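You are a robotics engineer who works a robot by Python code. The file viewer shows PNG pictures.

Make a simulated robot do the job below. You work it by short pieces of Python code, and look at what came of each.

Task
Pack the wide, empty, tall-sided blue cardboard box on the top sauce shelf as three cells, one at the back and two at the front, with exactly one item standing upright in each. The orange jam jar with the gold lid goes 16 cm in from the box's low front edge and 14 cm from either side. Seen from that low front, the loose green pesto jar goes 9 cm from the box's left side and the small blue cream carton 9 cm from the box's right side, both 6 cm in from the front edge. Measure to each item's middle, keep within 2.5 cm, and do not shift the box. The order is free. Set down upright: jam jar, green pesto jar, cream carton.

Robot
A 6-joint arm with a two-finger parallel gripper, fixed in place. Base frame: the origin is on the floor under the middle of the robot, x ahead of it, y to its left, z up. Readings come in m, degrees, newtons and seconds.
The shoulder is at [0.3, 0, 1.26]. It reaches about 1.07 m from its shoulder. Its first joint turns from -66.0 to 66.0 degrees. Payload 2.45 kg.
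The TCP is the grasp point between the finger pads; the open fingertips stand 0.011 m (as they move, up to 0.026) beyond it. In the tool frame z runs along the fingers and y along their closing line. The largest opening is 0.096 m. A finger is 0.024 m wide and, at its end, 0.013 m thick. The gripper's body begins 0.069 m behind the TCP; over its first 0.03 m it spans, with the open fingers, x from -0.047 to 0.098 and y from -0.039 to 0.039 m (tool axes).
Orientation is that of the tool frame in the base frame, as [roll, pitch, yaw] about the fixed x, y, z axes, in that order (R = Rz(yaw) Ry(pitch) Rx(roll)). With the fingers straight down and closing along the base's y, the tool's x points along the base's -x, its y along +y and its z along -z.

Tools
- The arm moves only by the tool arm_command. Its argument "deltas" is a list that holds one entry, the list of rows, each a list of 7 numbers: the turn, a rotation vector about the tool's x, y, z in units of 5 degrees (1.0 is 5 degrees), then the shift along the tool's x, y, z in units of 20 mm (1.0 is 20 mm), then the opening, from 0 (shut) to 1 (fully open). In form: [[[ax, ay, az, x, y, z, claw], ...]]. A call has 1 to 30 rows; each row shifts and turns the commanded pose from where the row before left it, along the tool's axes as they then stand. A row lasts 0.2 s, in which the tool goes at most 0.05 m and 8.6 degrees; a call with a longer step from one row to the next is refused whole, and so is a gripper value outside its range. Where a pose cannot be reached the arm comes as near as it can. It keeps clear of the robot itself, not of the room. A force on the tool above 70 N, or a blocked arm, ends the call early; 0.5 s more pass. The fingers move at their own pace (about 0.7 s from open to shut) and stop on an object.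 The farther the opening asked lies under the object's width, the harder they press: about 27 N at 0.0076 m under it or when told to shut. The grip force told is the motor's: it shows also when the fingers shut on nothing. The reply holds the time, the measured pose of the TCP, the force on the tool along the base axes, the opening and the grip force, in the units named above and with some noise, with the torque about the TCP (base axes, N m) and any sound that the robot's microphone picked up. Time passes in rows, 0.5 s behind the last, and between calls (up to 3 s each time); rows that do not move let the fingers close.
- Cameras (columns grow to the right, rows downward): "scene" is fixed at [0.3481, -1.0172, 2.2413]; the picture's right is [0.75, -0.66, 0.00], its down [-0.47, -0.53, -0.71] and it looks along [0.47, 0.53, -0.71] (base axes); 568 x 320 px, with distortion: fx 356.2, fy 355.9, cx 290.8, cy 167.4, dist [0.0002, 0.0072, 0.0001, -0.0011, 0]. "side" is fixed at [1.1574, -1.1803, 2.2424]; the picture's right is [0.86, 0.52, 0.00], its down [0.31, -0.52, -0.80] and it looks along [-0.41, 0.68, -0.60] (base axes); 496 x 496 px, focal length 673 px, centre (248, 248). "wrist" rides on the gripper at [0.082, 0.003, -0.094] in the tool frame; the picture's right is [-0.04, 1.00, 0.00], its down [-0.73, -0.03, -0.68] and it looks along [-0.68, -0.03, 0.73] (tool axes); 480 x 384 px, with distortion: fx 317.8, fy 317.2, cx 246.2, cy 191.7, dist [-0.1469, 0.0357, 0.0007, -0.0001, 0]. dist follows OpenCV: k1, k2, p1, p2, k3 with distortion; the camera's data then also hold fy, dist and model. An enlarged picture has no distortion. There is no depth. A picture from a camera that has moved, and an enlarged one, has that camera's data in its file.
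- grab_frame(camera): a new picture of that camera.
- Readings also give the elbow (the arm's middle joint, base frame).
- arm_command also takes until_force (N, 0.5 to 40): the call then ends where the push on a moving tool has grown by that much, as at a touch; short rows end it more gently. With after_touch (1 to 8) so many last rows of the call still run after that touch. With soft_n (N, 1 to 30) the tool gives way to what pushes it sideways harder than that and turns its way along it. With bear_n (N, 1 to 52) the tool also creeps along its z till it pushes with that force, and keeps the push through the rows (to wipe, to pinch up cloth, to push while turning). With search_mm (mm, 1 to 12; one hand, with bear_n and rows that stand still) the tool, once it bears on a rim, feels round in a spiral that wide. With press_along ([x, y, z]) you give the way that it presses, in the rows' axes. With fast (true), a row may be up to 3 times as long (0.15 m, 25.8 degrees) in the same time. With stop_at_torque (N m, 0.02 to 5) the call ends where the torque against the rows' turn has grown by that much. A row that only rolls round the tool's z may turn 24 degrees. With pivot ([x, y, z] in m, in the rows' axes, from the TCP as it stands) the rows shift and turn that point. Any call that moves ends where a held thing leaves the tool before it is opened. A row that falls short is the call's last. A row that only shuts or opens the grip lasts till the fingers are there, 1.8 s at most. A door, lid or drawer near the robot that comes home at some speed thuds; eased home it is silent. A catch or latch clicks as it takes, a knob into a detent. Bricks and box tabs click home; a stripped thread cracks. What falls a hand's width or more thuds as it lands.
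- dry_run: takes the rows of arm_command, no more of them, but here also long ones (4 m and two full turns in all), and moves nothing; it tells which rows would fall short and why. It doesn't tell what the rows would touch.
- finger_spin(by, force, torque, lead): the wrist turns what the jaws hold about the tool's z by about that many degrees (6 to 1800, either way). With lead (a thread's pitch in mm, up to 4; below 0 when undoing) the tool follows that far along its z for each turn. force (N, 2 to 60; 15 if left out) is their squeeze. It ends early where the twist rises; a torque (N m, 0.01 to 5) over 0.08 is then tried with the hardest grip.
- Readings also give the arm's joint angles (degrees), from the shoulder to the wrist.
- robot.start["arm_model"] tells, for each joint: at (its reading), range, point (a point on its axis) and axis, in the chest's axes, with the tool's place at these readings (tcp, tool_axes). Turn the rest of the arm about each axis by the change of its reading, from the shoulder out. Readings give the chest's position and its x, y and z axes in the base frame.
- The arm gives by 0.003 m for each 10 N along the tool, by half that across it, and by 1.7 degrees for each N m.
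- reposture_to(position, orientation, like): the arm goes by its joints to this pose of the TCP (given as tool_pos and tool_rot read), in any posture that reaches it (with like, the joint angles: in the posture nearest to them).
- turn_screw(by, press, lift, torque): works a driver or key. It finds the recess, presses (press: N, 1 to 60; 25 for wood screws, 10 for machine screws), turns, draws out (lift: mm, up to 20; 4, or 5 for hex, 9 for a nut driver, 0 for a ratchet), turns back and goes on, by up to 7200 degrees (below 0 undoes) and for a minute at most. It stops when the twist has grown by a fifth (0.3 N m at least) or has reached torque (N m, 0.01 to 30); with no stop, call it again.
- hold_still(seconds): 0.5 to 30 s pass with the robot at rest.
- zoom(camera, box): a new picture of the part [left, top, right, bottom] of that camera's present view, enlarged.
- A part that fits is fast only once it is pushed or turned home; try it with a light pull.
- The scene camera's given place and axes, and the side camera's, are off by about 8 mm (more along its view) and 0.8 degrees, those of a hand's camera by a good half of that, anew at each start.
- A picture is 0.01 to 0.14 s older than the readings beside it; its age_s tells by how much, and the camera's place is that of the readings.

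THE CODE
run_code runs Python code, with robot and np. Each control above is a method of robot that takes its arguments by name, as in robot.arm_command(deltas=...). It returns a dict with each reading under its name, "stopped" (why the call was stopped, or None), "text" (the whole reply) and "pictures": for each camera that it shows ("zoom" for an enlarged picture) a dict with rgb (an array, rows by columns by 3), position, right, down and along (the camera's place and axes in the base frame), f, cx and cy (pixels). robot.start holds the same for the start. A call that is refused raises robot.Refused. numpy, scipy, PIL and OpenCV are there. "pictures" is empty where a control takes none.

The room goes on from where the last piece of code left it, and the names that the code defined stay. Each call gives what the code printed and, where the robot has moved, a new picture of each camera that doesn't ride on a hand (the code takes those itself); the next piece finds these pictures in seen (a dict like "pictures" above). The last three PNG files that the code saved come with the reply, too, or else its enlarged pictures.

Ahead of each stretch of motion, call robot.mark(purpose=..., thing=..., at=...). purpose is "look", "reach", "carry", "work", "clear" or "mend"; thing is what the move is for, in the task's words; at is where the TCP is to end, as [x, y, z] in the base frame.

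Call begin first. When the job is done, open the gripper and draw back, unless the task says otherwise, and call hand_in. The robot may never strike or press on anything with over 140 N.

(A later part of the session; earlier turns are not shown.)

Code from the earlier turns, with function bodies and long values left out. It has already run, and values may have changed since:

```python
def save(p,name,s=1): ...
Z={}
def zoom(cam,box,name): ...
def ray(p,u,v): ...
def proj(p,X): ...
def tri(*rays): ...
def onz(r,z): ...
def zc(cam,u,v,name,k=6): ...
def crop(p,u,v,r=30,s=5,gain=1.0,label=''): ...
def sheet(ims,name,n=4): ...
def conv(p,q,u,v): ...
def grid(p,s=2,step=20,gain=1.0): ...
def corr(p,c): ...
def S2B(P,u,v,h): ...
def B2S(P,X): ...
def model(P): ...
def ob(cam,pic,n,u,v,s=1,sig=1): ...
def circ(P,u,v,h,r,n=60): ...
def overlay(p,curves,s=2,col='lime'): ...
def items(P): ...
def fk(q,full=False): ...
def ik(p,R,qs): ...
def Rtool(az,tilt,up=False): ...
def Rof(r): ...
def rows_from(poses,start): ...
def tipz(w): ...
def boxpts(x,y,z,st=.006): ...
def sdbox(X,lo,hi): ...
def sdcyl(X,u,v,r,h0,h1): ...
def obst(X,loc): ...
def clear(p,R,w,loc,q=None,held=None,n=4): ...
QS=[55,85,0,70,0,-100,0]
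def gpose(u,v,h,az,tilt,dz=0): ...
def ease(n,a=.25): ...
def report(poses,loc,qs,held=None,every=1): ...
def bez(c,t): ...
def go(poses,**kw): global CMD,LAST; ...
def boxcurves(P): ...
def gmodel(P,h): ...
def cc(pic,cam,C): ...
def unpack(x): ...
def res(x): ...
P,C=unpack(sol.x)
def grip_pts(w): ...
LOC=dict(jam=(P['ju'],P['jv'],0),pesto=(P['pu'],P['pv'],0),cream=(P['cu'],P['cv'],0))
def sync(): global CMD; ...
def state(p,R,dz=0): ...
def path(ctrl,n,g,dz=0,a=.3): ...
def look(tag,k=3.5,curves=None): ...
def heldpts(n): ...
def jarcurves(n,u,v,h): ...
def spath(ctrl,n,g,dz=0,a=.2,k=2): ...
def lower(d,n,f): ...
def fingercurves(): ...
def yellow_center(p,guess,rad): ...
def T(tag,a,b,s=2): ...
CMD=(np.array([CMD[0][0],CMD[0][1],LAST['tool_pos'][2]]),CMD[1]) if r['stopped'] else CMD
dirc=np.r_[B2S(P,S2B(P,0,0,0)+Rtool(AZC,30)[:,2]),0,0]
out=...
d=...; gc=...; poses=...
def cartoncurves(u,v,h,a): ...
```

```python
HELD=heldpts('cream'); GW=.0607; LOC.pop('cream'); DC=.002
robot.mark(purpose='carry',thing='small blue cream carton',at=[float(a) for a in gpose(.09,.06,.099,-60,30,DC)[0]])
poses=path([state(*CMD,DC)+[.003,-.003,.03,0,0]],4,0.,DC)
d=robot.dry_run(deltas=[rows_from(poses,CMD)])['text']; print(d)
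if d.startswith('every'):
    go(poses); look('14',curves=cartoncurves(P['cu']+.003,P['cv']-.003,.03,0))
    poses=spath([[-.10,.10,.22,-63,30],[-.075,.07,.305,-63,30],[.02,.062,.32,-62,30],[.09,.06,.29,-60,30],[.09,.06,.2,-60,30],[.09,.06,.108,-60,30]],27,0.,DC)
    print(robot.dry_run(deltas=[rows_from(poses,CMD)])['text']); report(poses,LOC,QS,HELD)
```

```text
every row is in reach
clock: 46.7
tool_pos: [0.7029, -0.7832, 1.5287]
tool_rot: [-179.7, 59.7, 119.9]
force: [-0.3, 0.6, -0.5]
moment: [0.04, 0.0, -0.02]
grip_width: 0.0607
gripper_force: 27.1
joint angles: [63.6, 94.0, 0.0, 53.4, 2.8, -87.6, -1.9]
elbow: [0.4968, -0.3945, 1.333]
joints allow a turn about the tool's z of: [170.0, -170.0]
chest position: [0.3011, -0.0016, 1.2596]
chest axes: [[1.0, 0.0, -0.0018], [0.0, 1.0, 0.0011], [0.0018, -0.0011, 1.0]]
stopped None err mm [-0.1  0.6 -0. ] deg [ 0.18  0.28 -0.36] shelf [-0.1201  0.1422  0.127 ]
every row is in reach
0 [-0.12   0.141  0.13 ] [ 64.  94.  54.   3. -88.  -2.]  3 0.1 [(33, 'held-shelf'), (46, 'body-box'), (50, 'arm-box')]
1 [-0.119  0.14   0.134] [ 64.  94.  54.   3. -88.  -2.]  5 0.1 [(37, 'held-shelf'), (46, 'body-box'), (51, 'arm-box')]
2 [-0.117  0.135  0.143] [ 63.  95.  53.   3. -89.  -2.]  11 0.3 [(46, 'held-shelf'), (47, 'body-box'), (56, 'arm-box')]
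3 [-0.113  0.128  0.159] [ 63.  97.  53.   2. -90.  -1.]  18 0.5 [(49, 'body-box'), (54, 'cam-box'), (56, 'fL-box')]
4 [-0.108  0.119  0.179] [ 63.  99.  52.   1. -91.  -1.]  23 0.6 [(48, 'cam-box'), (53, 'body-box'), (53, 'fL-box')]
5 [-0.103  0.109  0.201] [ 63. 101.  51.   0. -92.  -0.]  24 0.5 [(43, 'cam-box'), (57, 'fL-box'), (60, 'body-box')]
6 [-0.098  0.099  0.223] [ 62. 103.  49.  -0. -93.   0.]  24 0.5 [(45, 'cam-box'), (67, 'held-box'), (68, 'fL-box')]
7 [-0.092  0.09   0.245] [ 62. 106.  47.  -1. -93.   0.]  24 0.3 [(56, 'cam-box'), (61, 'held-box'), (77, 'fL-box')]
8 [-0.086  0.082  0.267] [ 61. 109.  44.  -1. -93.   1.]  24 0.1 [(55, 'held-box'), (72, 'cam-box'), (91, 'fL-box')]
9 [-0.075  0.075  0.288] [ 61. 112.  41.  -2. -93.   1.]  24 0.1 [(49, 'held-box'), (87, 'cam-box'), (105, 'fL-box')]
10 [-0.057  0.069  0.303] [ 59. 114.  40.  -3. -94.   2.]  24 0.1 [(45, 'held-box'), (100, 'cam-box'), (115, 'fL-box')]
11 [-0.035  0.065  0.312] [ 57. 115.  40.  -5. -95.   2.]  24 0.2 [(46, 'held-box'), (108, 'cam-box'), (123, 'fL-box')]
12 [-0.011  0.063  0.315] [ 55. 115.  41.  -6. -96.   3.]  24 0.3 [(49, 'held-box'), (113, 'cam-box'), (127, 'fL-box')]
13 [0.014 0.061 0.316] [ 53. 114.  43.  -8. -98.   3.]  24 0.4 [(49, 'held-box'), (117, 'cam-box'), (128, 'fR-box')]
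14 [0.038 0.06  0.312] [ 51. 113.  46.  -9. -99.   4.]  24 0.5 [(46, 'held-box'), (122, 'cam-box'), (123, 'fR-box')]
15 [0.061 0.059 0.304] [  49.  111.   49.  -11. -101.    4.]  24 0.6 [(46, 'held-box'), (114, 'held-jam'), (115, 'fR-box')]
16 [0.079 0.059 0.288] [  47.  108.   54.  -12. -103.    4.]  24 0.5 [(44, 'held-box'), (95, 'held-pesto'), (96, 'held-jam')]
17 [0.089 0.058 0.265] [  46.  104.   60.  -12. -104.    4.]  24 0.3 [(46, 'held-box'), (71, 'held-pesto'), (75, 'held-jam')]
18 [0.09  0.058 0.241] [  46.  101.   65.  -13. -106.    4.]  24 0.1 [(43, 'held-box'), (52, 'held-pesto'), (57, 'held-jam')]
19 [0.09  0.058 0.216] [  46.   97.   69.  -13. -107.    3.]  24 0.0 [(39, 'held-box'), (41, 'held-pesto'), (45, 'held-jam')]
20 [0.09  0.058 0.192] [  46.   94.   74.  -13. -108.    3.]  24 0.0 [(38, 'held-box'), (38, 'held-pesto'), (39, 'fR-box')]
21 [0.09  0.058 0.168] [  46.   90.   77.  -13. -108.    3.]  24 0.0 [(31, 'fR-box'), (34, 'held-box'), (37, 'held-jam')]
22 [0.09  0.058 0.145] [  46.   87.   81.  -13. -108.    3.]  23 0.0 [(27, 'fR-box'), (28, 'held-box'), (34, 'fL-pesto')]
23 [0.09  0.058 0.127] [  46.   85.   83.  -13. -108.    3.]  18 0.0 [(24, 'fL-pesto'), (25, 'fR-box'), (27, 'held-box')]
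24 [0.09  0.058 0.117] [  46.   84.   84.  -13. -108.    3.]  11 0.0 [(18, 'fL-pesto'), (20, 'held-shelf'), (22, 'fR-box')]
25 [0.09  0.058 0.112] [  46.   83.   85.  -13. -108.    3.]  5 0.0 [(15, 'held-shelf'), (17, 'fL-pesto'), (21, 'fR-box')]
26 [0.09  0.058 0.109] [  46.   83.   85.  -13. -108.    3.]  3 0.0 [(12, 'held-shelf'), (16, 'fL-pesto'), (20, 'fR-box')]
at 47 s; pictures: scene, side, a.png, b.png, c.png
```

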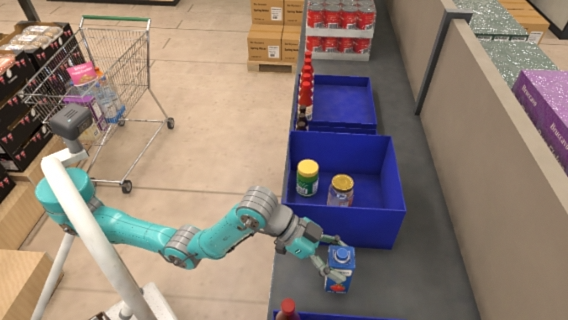

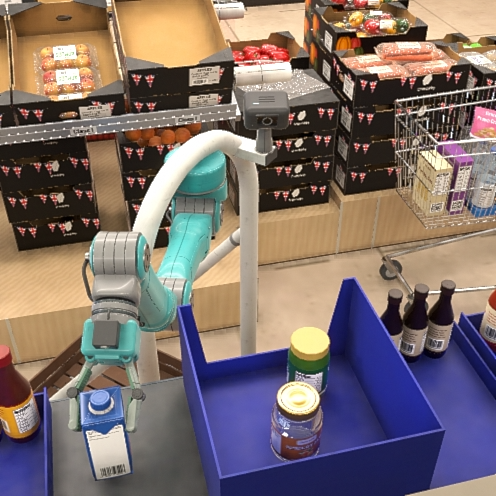

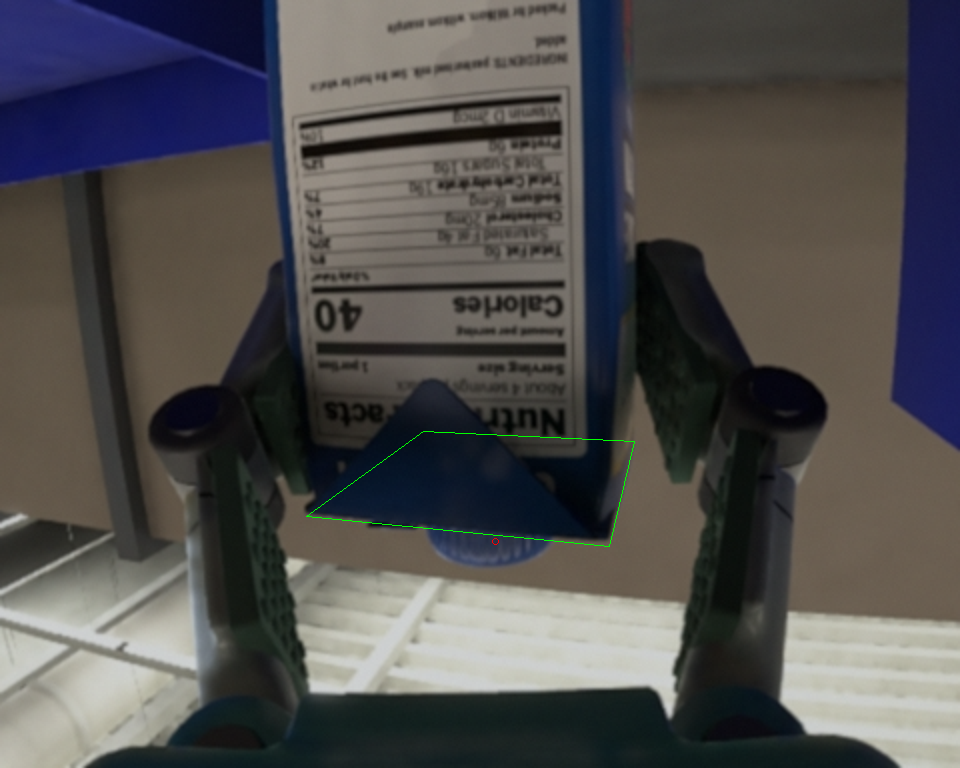

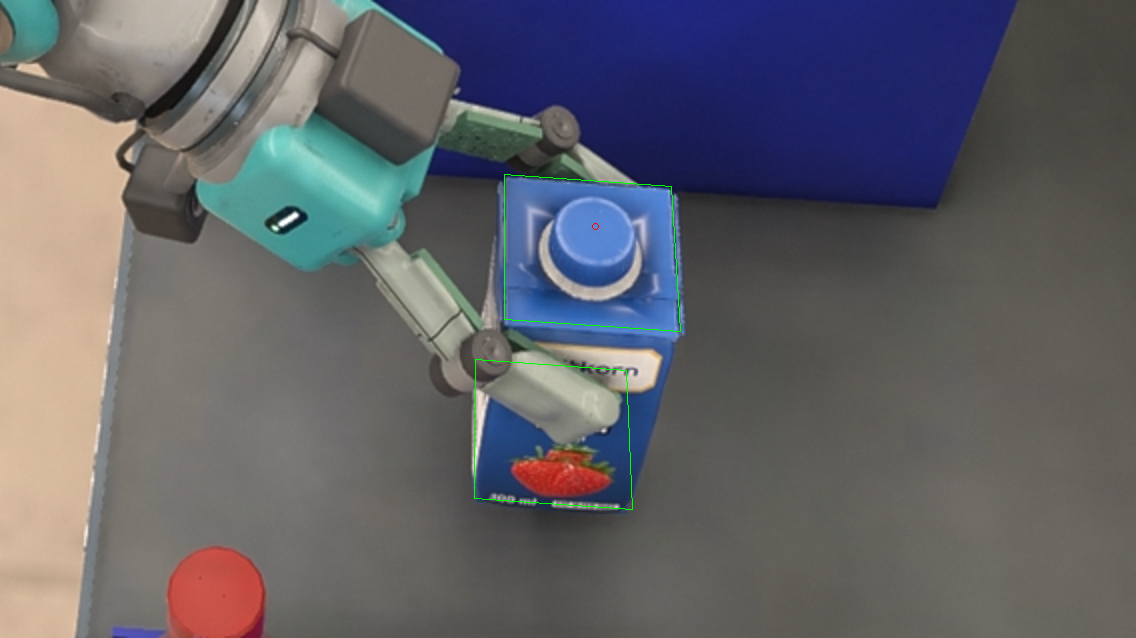

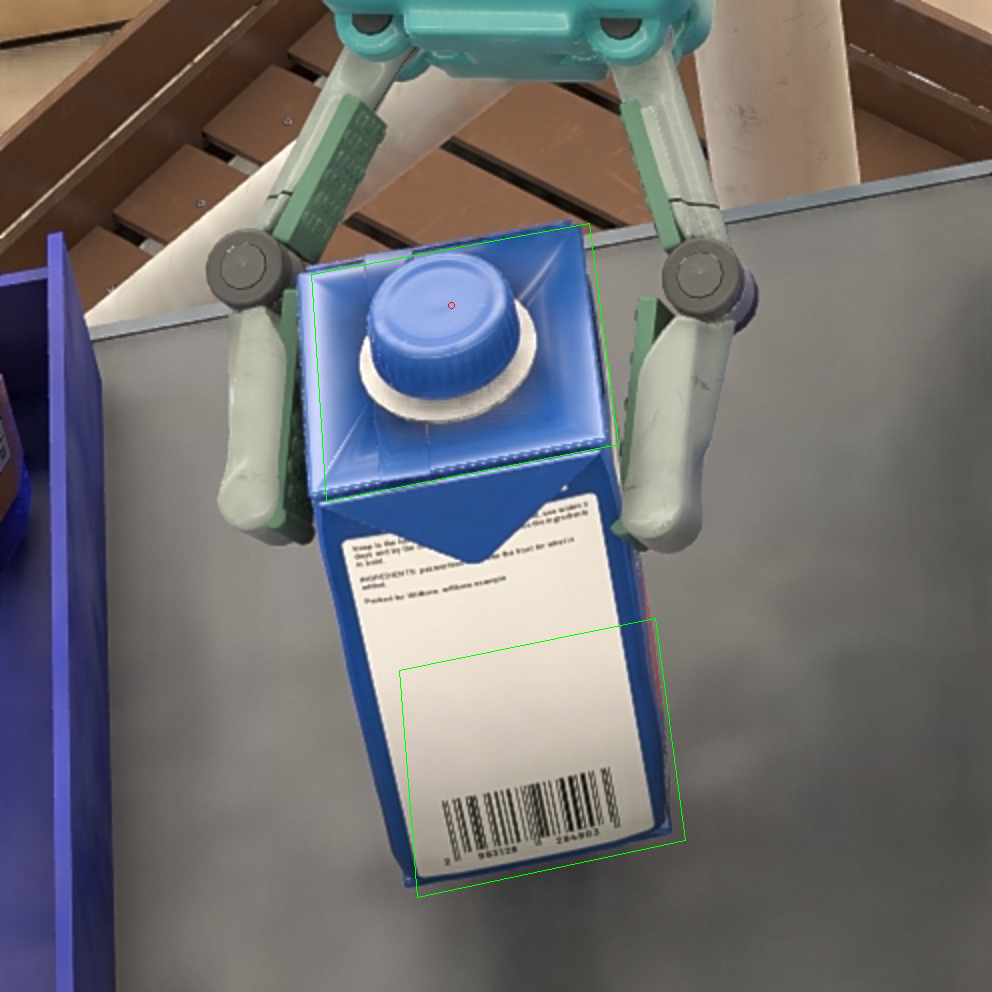

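```python
go(poses); look('15',k=2.5,curves=cartoncurves(.09,.06,.012,0)+jarcurves('pesto',.19,.06,.003)+jarcurves('jam',.14,.16,.003))
```

```text
clock: 52.4
tool_pos: [0.7936, -0.5771, 1.5108]
tool_rot: [-179.6, 60.0, 120.6]
force: [0.0, 0.0, -0.3]
moment: [0.0, 0.0, 0.03]
grip_width: 0.0607
gripper_force: 26.4
joint angles: [46.0, 82.9, 0.0, 85.2, -12.6, -108.4, 2.8]
elbow: [0.6103, -0.3224, 1.2472]
joints allow a turn about the tool's z of: [170.0, -170.0]
chest position: [0.3013, -0.0013, 1.2596]
chest axes: [[1.0, 0.0, -0.0019], [0.0, 1.0, 0.0008], [0.0019, -0.0008, 1.0]]
stopped None err mm [ 0.3 -1.7  0.1] deg [-0.1   0.17  0.25] shelf [0.0895 0.0598 0.1091]
at 52 s; pictures: scene, side, a.png, b.png, c.png
```

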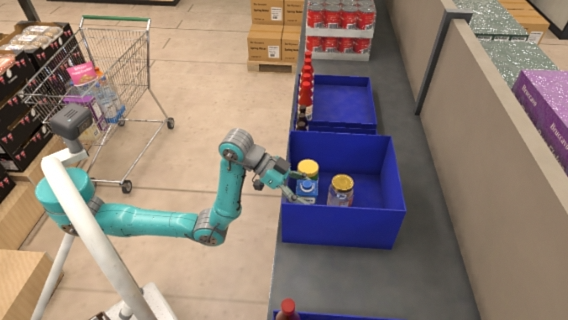

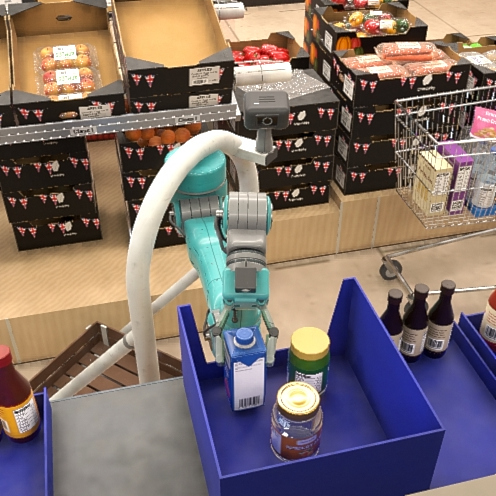

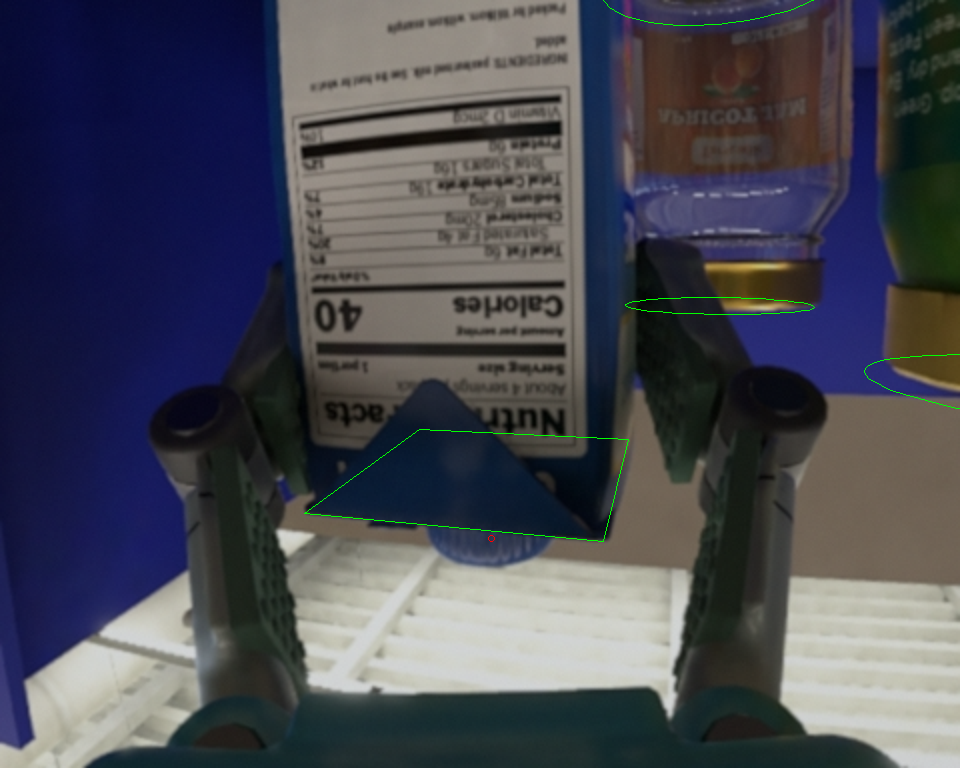

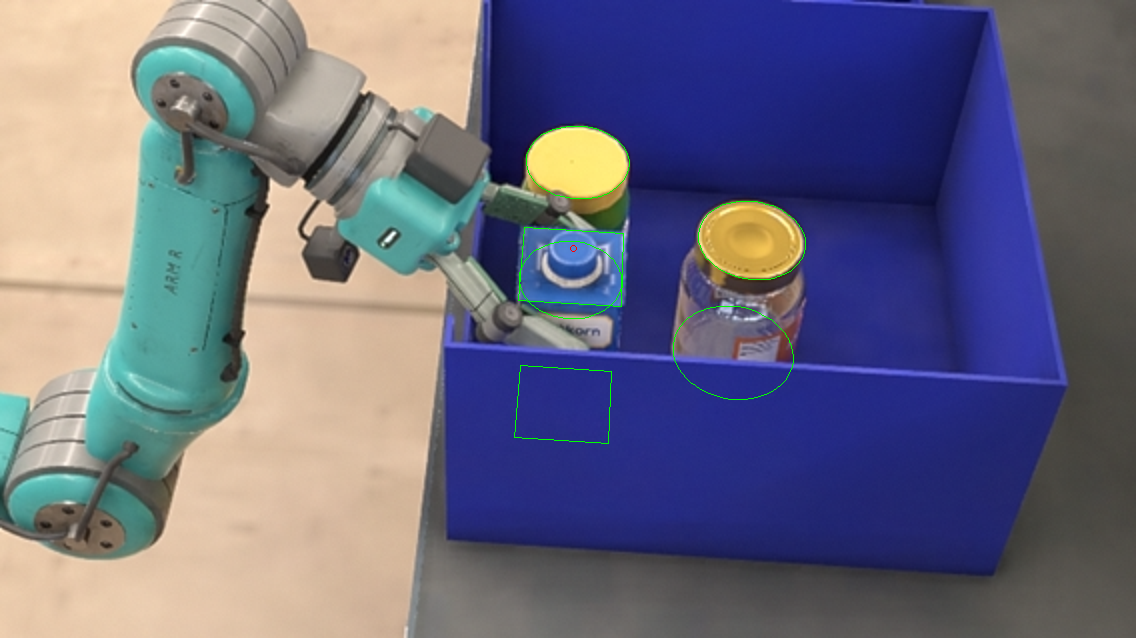

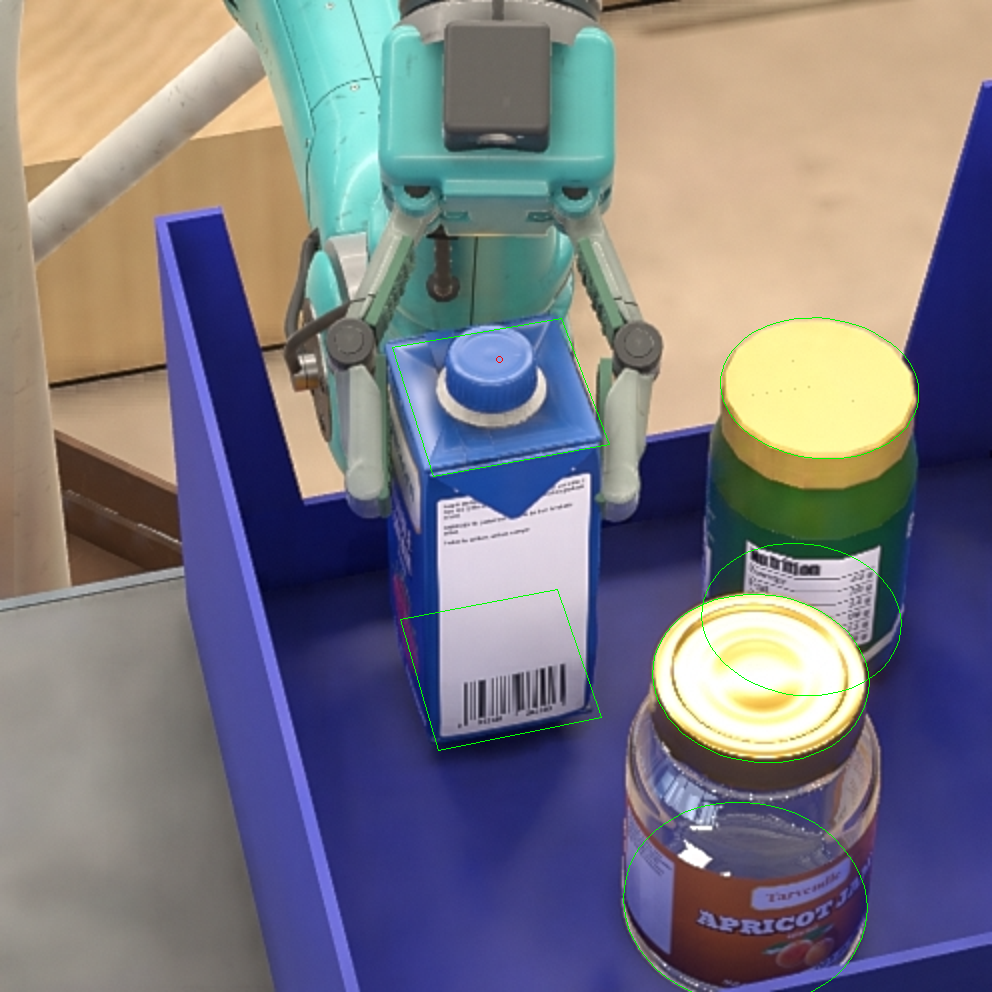

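```python
r=lower(.013,6,2.5)
if r['stopped']: CMD=(np.array([CMD[0][0],CMD[0][1],LAST['tool_pos'][2]]),CMD[1])
LOC['cream']=(.089,.06,.003)
out=spath([[.092,.048,.15,-60,29],[.10,.0,.20,-57,22],[.115,-.10,.21,-52,8]],12,lambda s:.077 if s<.45 else .096,0,a=.3)
print(robot.dry_run(deltas=[rows_from(out,CMD)])['text']); print(clear(*CMD,.077,LOC)); report(out,LOC,QS)
```

```text
clock: 54.3
tool_pos: [0.7926, -0.5764, 1.5003]
tool_rot: [-179.6, 59.8, 120.5]
force: [-0.3, 0.1, -1.0]
moment: [0.02, -0.01, -0.01]
grip_width: 0.0607
gripper_force: 26.7
joint angles: [46.1, 81.7, 0.0, 86.4, -12.6, -108.4, 2.8]
elbow: [0.6096, -0.3224, 1.2371]
joints allow a turn about the tool's z of: [170.0, -170.0]
chest position: [0.3013, -0.0012, 1.2596]
chest axes: [[1.0, 0.0, -0.0019], [0.0, 1.0, 0.0008], [0.0019, -0.0008, 1.0]]
stopped in row 6: the force on the tool changed by as much as was asked; the commanded pose now lies on the row's line, as far along as the tool got
stopped stopped in row 6: the force on the tool changed by as much as was asked; the commanded pose now lies on the row's line, as far along as the tool got err mm [-0.7 -1.   2.6] deg [0.07 0.27 0.15] shelf [0.0893 0.0586 0.0986]
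every row is in reach
[(4, 'fR-cream'), (7, 'fL-cream'), (8, 'fL-pesto'), (11, 'fR-box')]
0 [0.091 0.058 0.102] [  46.   82.   86.  -13. -108.    3.]  3 0.1 [(4, 'fR-cream'), (7, 'fL-cream'), (9, 'fL-pesto')]
1 [0.091 0.055 0.111] [  46.   83.   86.  -13. -108.    3.]  10 0.2 [(5, 'fR-cream'), (7, 'fL-cream'), (11, 'fL-pesto')]
2 [0.092 0.05  0.131] [  46.   85.   85.  -13. -109.    3.]  20 0.7 [(5, 'fR-cream'), (10, 'fL-cream'), (15, 'fR-box')]
3 [0.093 0.039 0.154] [  46.   87.   85.  -13. -109.    2.]  26 1.4 [(15, 'fR-cream'), (18, 'fL-cream'), (22, 'fR-box')]
4 [0.096 0.024 0.175] [  46.   88.   87.  -12. -110.    1.]  26 2.3 [(25, 'fR-box'), (35, 'fR-cream'), (37, 'fL-cream')]
5 [0.099 0.003 0.188] [  46.   88.   91.  -11. -111.    0.]  25 3.2 [(20, 'fR-box'), (61, 'fL-cream'), (63, 'fR-cream')]
6 [ 0.103 -0.02   0.197] [  46.   87.   96.  -10. -112.   -0.]  25 3.6 [(38, 'fR-box'), (79, 'fL-cream'), (83, 'fL-pesto')]
7 [ 0.107 -0.044  0.202] [  46.   86.  101.   -9. -112.   -1.]  25 3.6 [(60, 'fR-box'), (98, 'fL-box'), (99, 'fL-cream')]
8 [ 0.11  -0.069  0.206] [  46.   85.  106.   -8. -113.   -2.]  25 3.6 [(82, 'fR-box'), (106, 'fL-box'), (120, 'fL-cream')]
9 [ 0.113 -0.088  0.209] [  46.   84.  110.   -7. -113.   -2.]  19 2.8 [(99, 'fR-box'), (116, 'fL-box'), (128, 'fL-left')]
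10 [ 0.115 -0.097  0.21 ] [  46.   84.  112.   -7. -114.   -2.]  9 1.4 [(107, 'fR-box'), (121, 'fL-box'), (133, 'fL-left')]
11 [ 0.115 -0.1    0.21 ] [  46.   84.  112.   -6. -114.   -2.]  3 0.5 [(110, 'fR-box'), (123, 'fL-box'), (134, 'fL-left')]
at 54 s; pictures: scene, side
```

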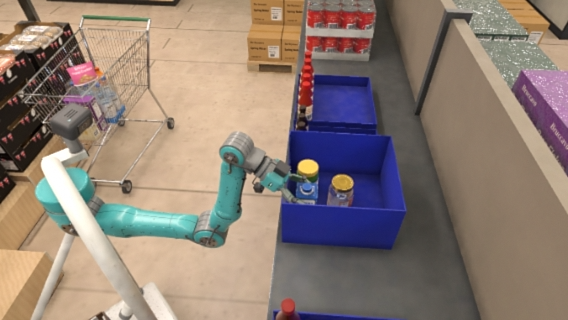

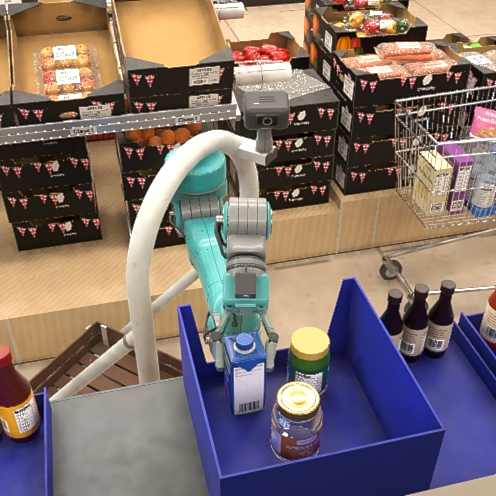

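```python
out=spath([[.090,.052,.15,-60,29],[.10,.005,.20,-57,22],[.115,-.10,.21,-52,7]],12,lambda s:.077 if s<.5 else .096,0,a=.3)
d=robot.dry_run(deltas=[rows_from(out,CMD)])['text']; print(d)
robot.mark(purpose='clear',thing='small blue cream carton',at=[float(a) for a in out[-1][0]])
r=go([(*CMD,.077)])
if r['grip_width']>.074 and d.startswith('every'): go(out)
cv=cartoncurves(.09,.06,.003,0)[1:]+jarcurves('pesto',.19,.06,.003)[:1]+jarcurves('jam',.14,.16,.003)[:1]+boxcurves(P)[:1]
Z['sceneE']=robot.zoom(camera='scene',box=[230,125,460,255])['pictures']['zoom']; overlay(cc('sceneE','scene',C),cv,2).save('b.png')
Z['sideE']=robot.zoom(camera='side',box=[170,216,450,496])['pictures']['zoom']; overlay(cc('sideE','side',C),cv,2).save('c.png')
```

```text
every row is in reach
clock: 55.0
tool_pos: [0.7926, -0.5763, 1.5007]
tool_rot: [-179.5, 59.9, 120.7]
force: [-0.5, 0.2, 0.2]
mean force: [0.0, 0.02, -0.25]
moment: [0.0, -0.03, 0.0]
grip_width: 0.0766
gripper_force: 0.1
joint angles: [46.1, 81.8, 0.0, 86.3, -12.6, -108.5, 2.8]
elbow: [0.6107, -0.3229, 1.2376]
joints allow a turn about the tool's z of: [170.0, -170.0]
chest position: [0.3013, -0.0012, 1.2596]
chest axes: [[1.0, 0.0, -0.0019], [0.0, 1.0, 0.0008], [0.0019, -0.0008, 1.0]]
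stopped None err mm [-0.7 -0.9  0.4] deg [-0.04  0.27  0.27] shelf [0.0893 0.0585 0.099 ]
clock: 57.9
tool_pos: [0.6994, -0.4468, 1.6132]
tool_rot: [-179.1, 82.8, 129.0]
force: [-0.1, 0.3, 0.1]
moment: [0.0, 0.0, 0.01]
grip_width: 0.096
gripper_force: 0.1
joint angles: [46.2, 83.7, 0.0, 112.4, -6.2, -113.1, -1.8]
elbow: [0.6099, -0.3258, 1.2564]
joints allow a turn about the tool's z of: [170.0, -170.0]
chest position: [0.3012, -0.0011, 1.2596]
chest axes: [[1.0, 0.0, -0.0018], [0.0, 1.0, 0.0007], [0.0018, -0.0007, 1.0]]
stopped None err mm [ 0.2 -1.1  1.5] deg [0.09 0.21 0.11] shelf [ 0.1143 -0.0991  0.2115]
at 58 s; pictures: scene, side, b.png, c.png
```

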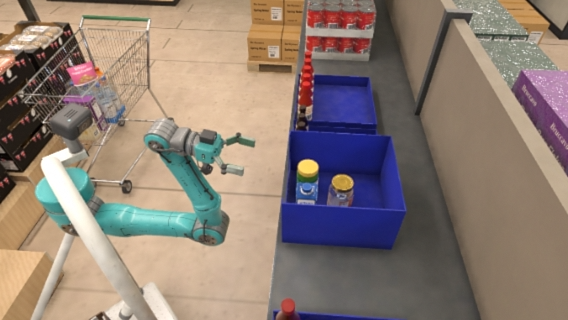

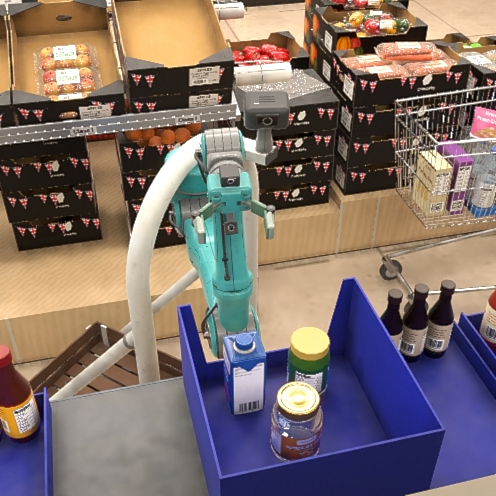

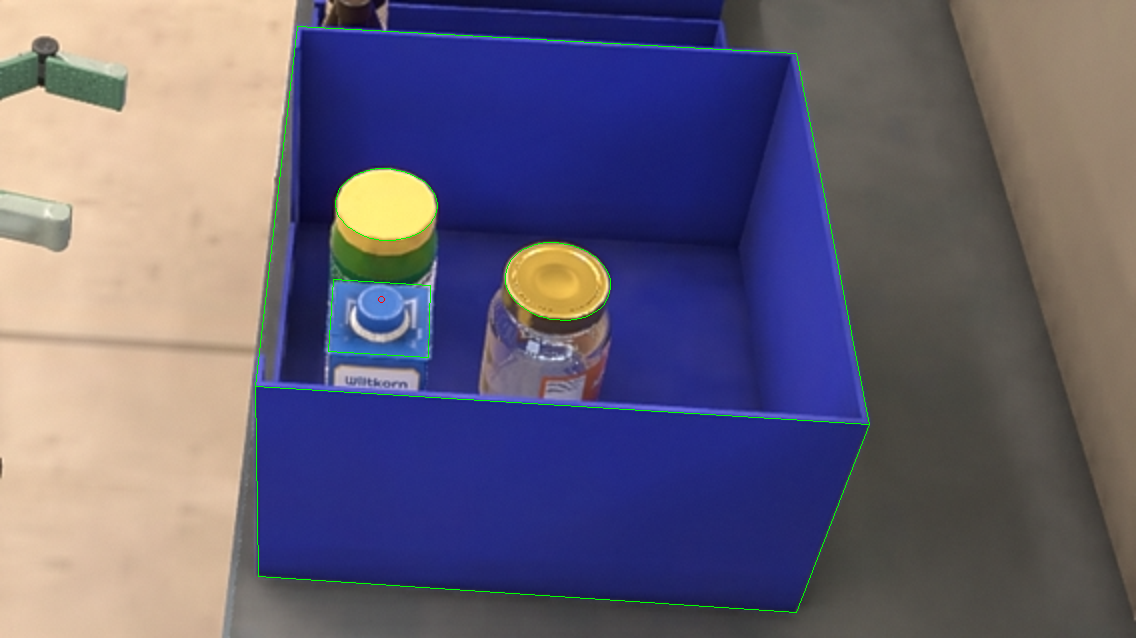

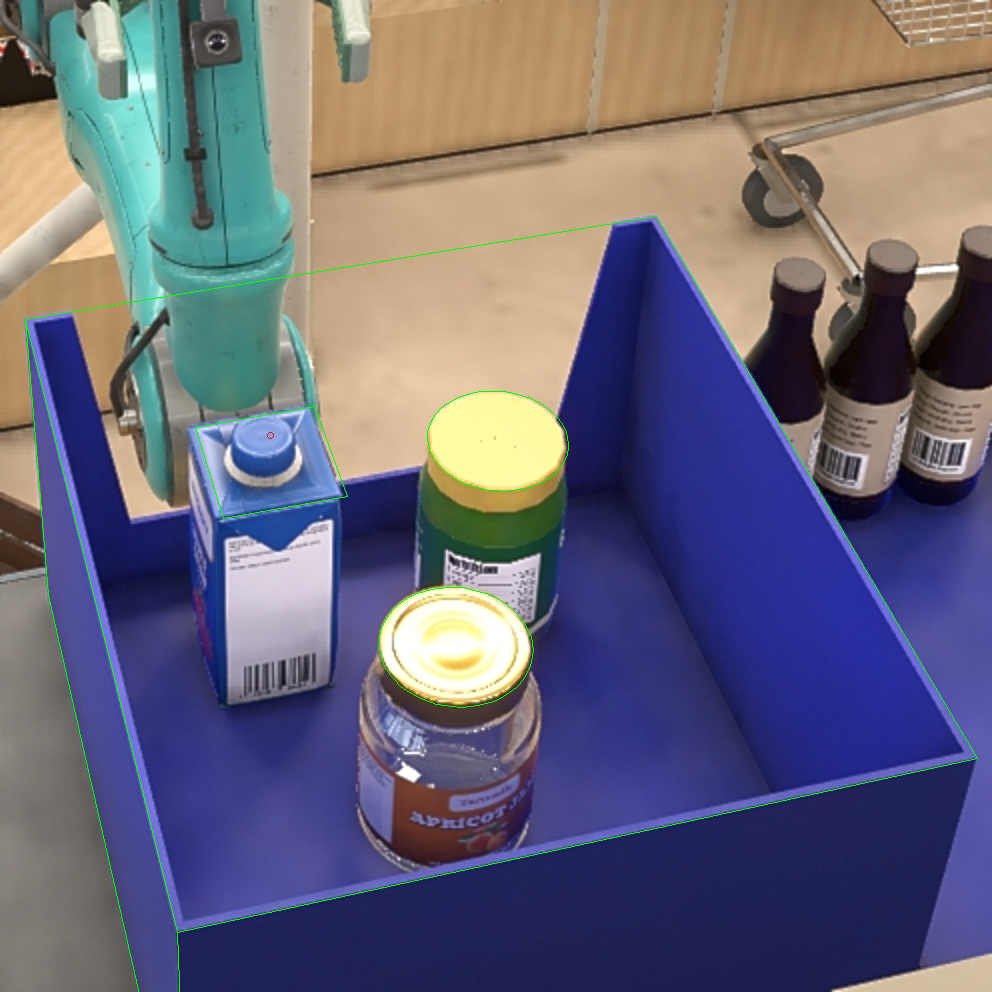

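```python
for n,a,b in (('jam',(558,281),(455,645)),('pesto',(386,204),(497,441)),('cream',(380,302),(262,437))):
    X,e=T('E',a,b); u,v,h=B2S(P,X); print(n,'from right %.3f from left %.3f from front %.3f top %.3f'%(u,P['W']-u,v,h),round(e,4))
```

```text
jam from right 0.140 from left 0.140 from front 0.160 top 0.108 0.0001
pesto from right 0.190 from left 0.090 from front 0.060 top 0.112 0.0003
cream from right 0.087 from left 0.193 from front 0.060 top 0.139 0.0008
at 58 s; pictures: none, as the robot has not moved
```

Request:
hand_in()

```text
Handed in.
```

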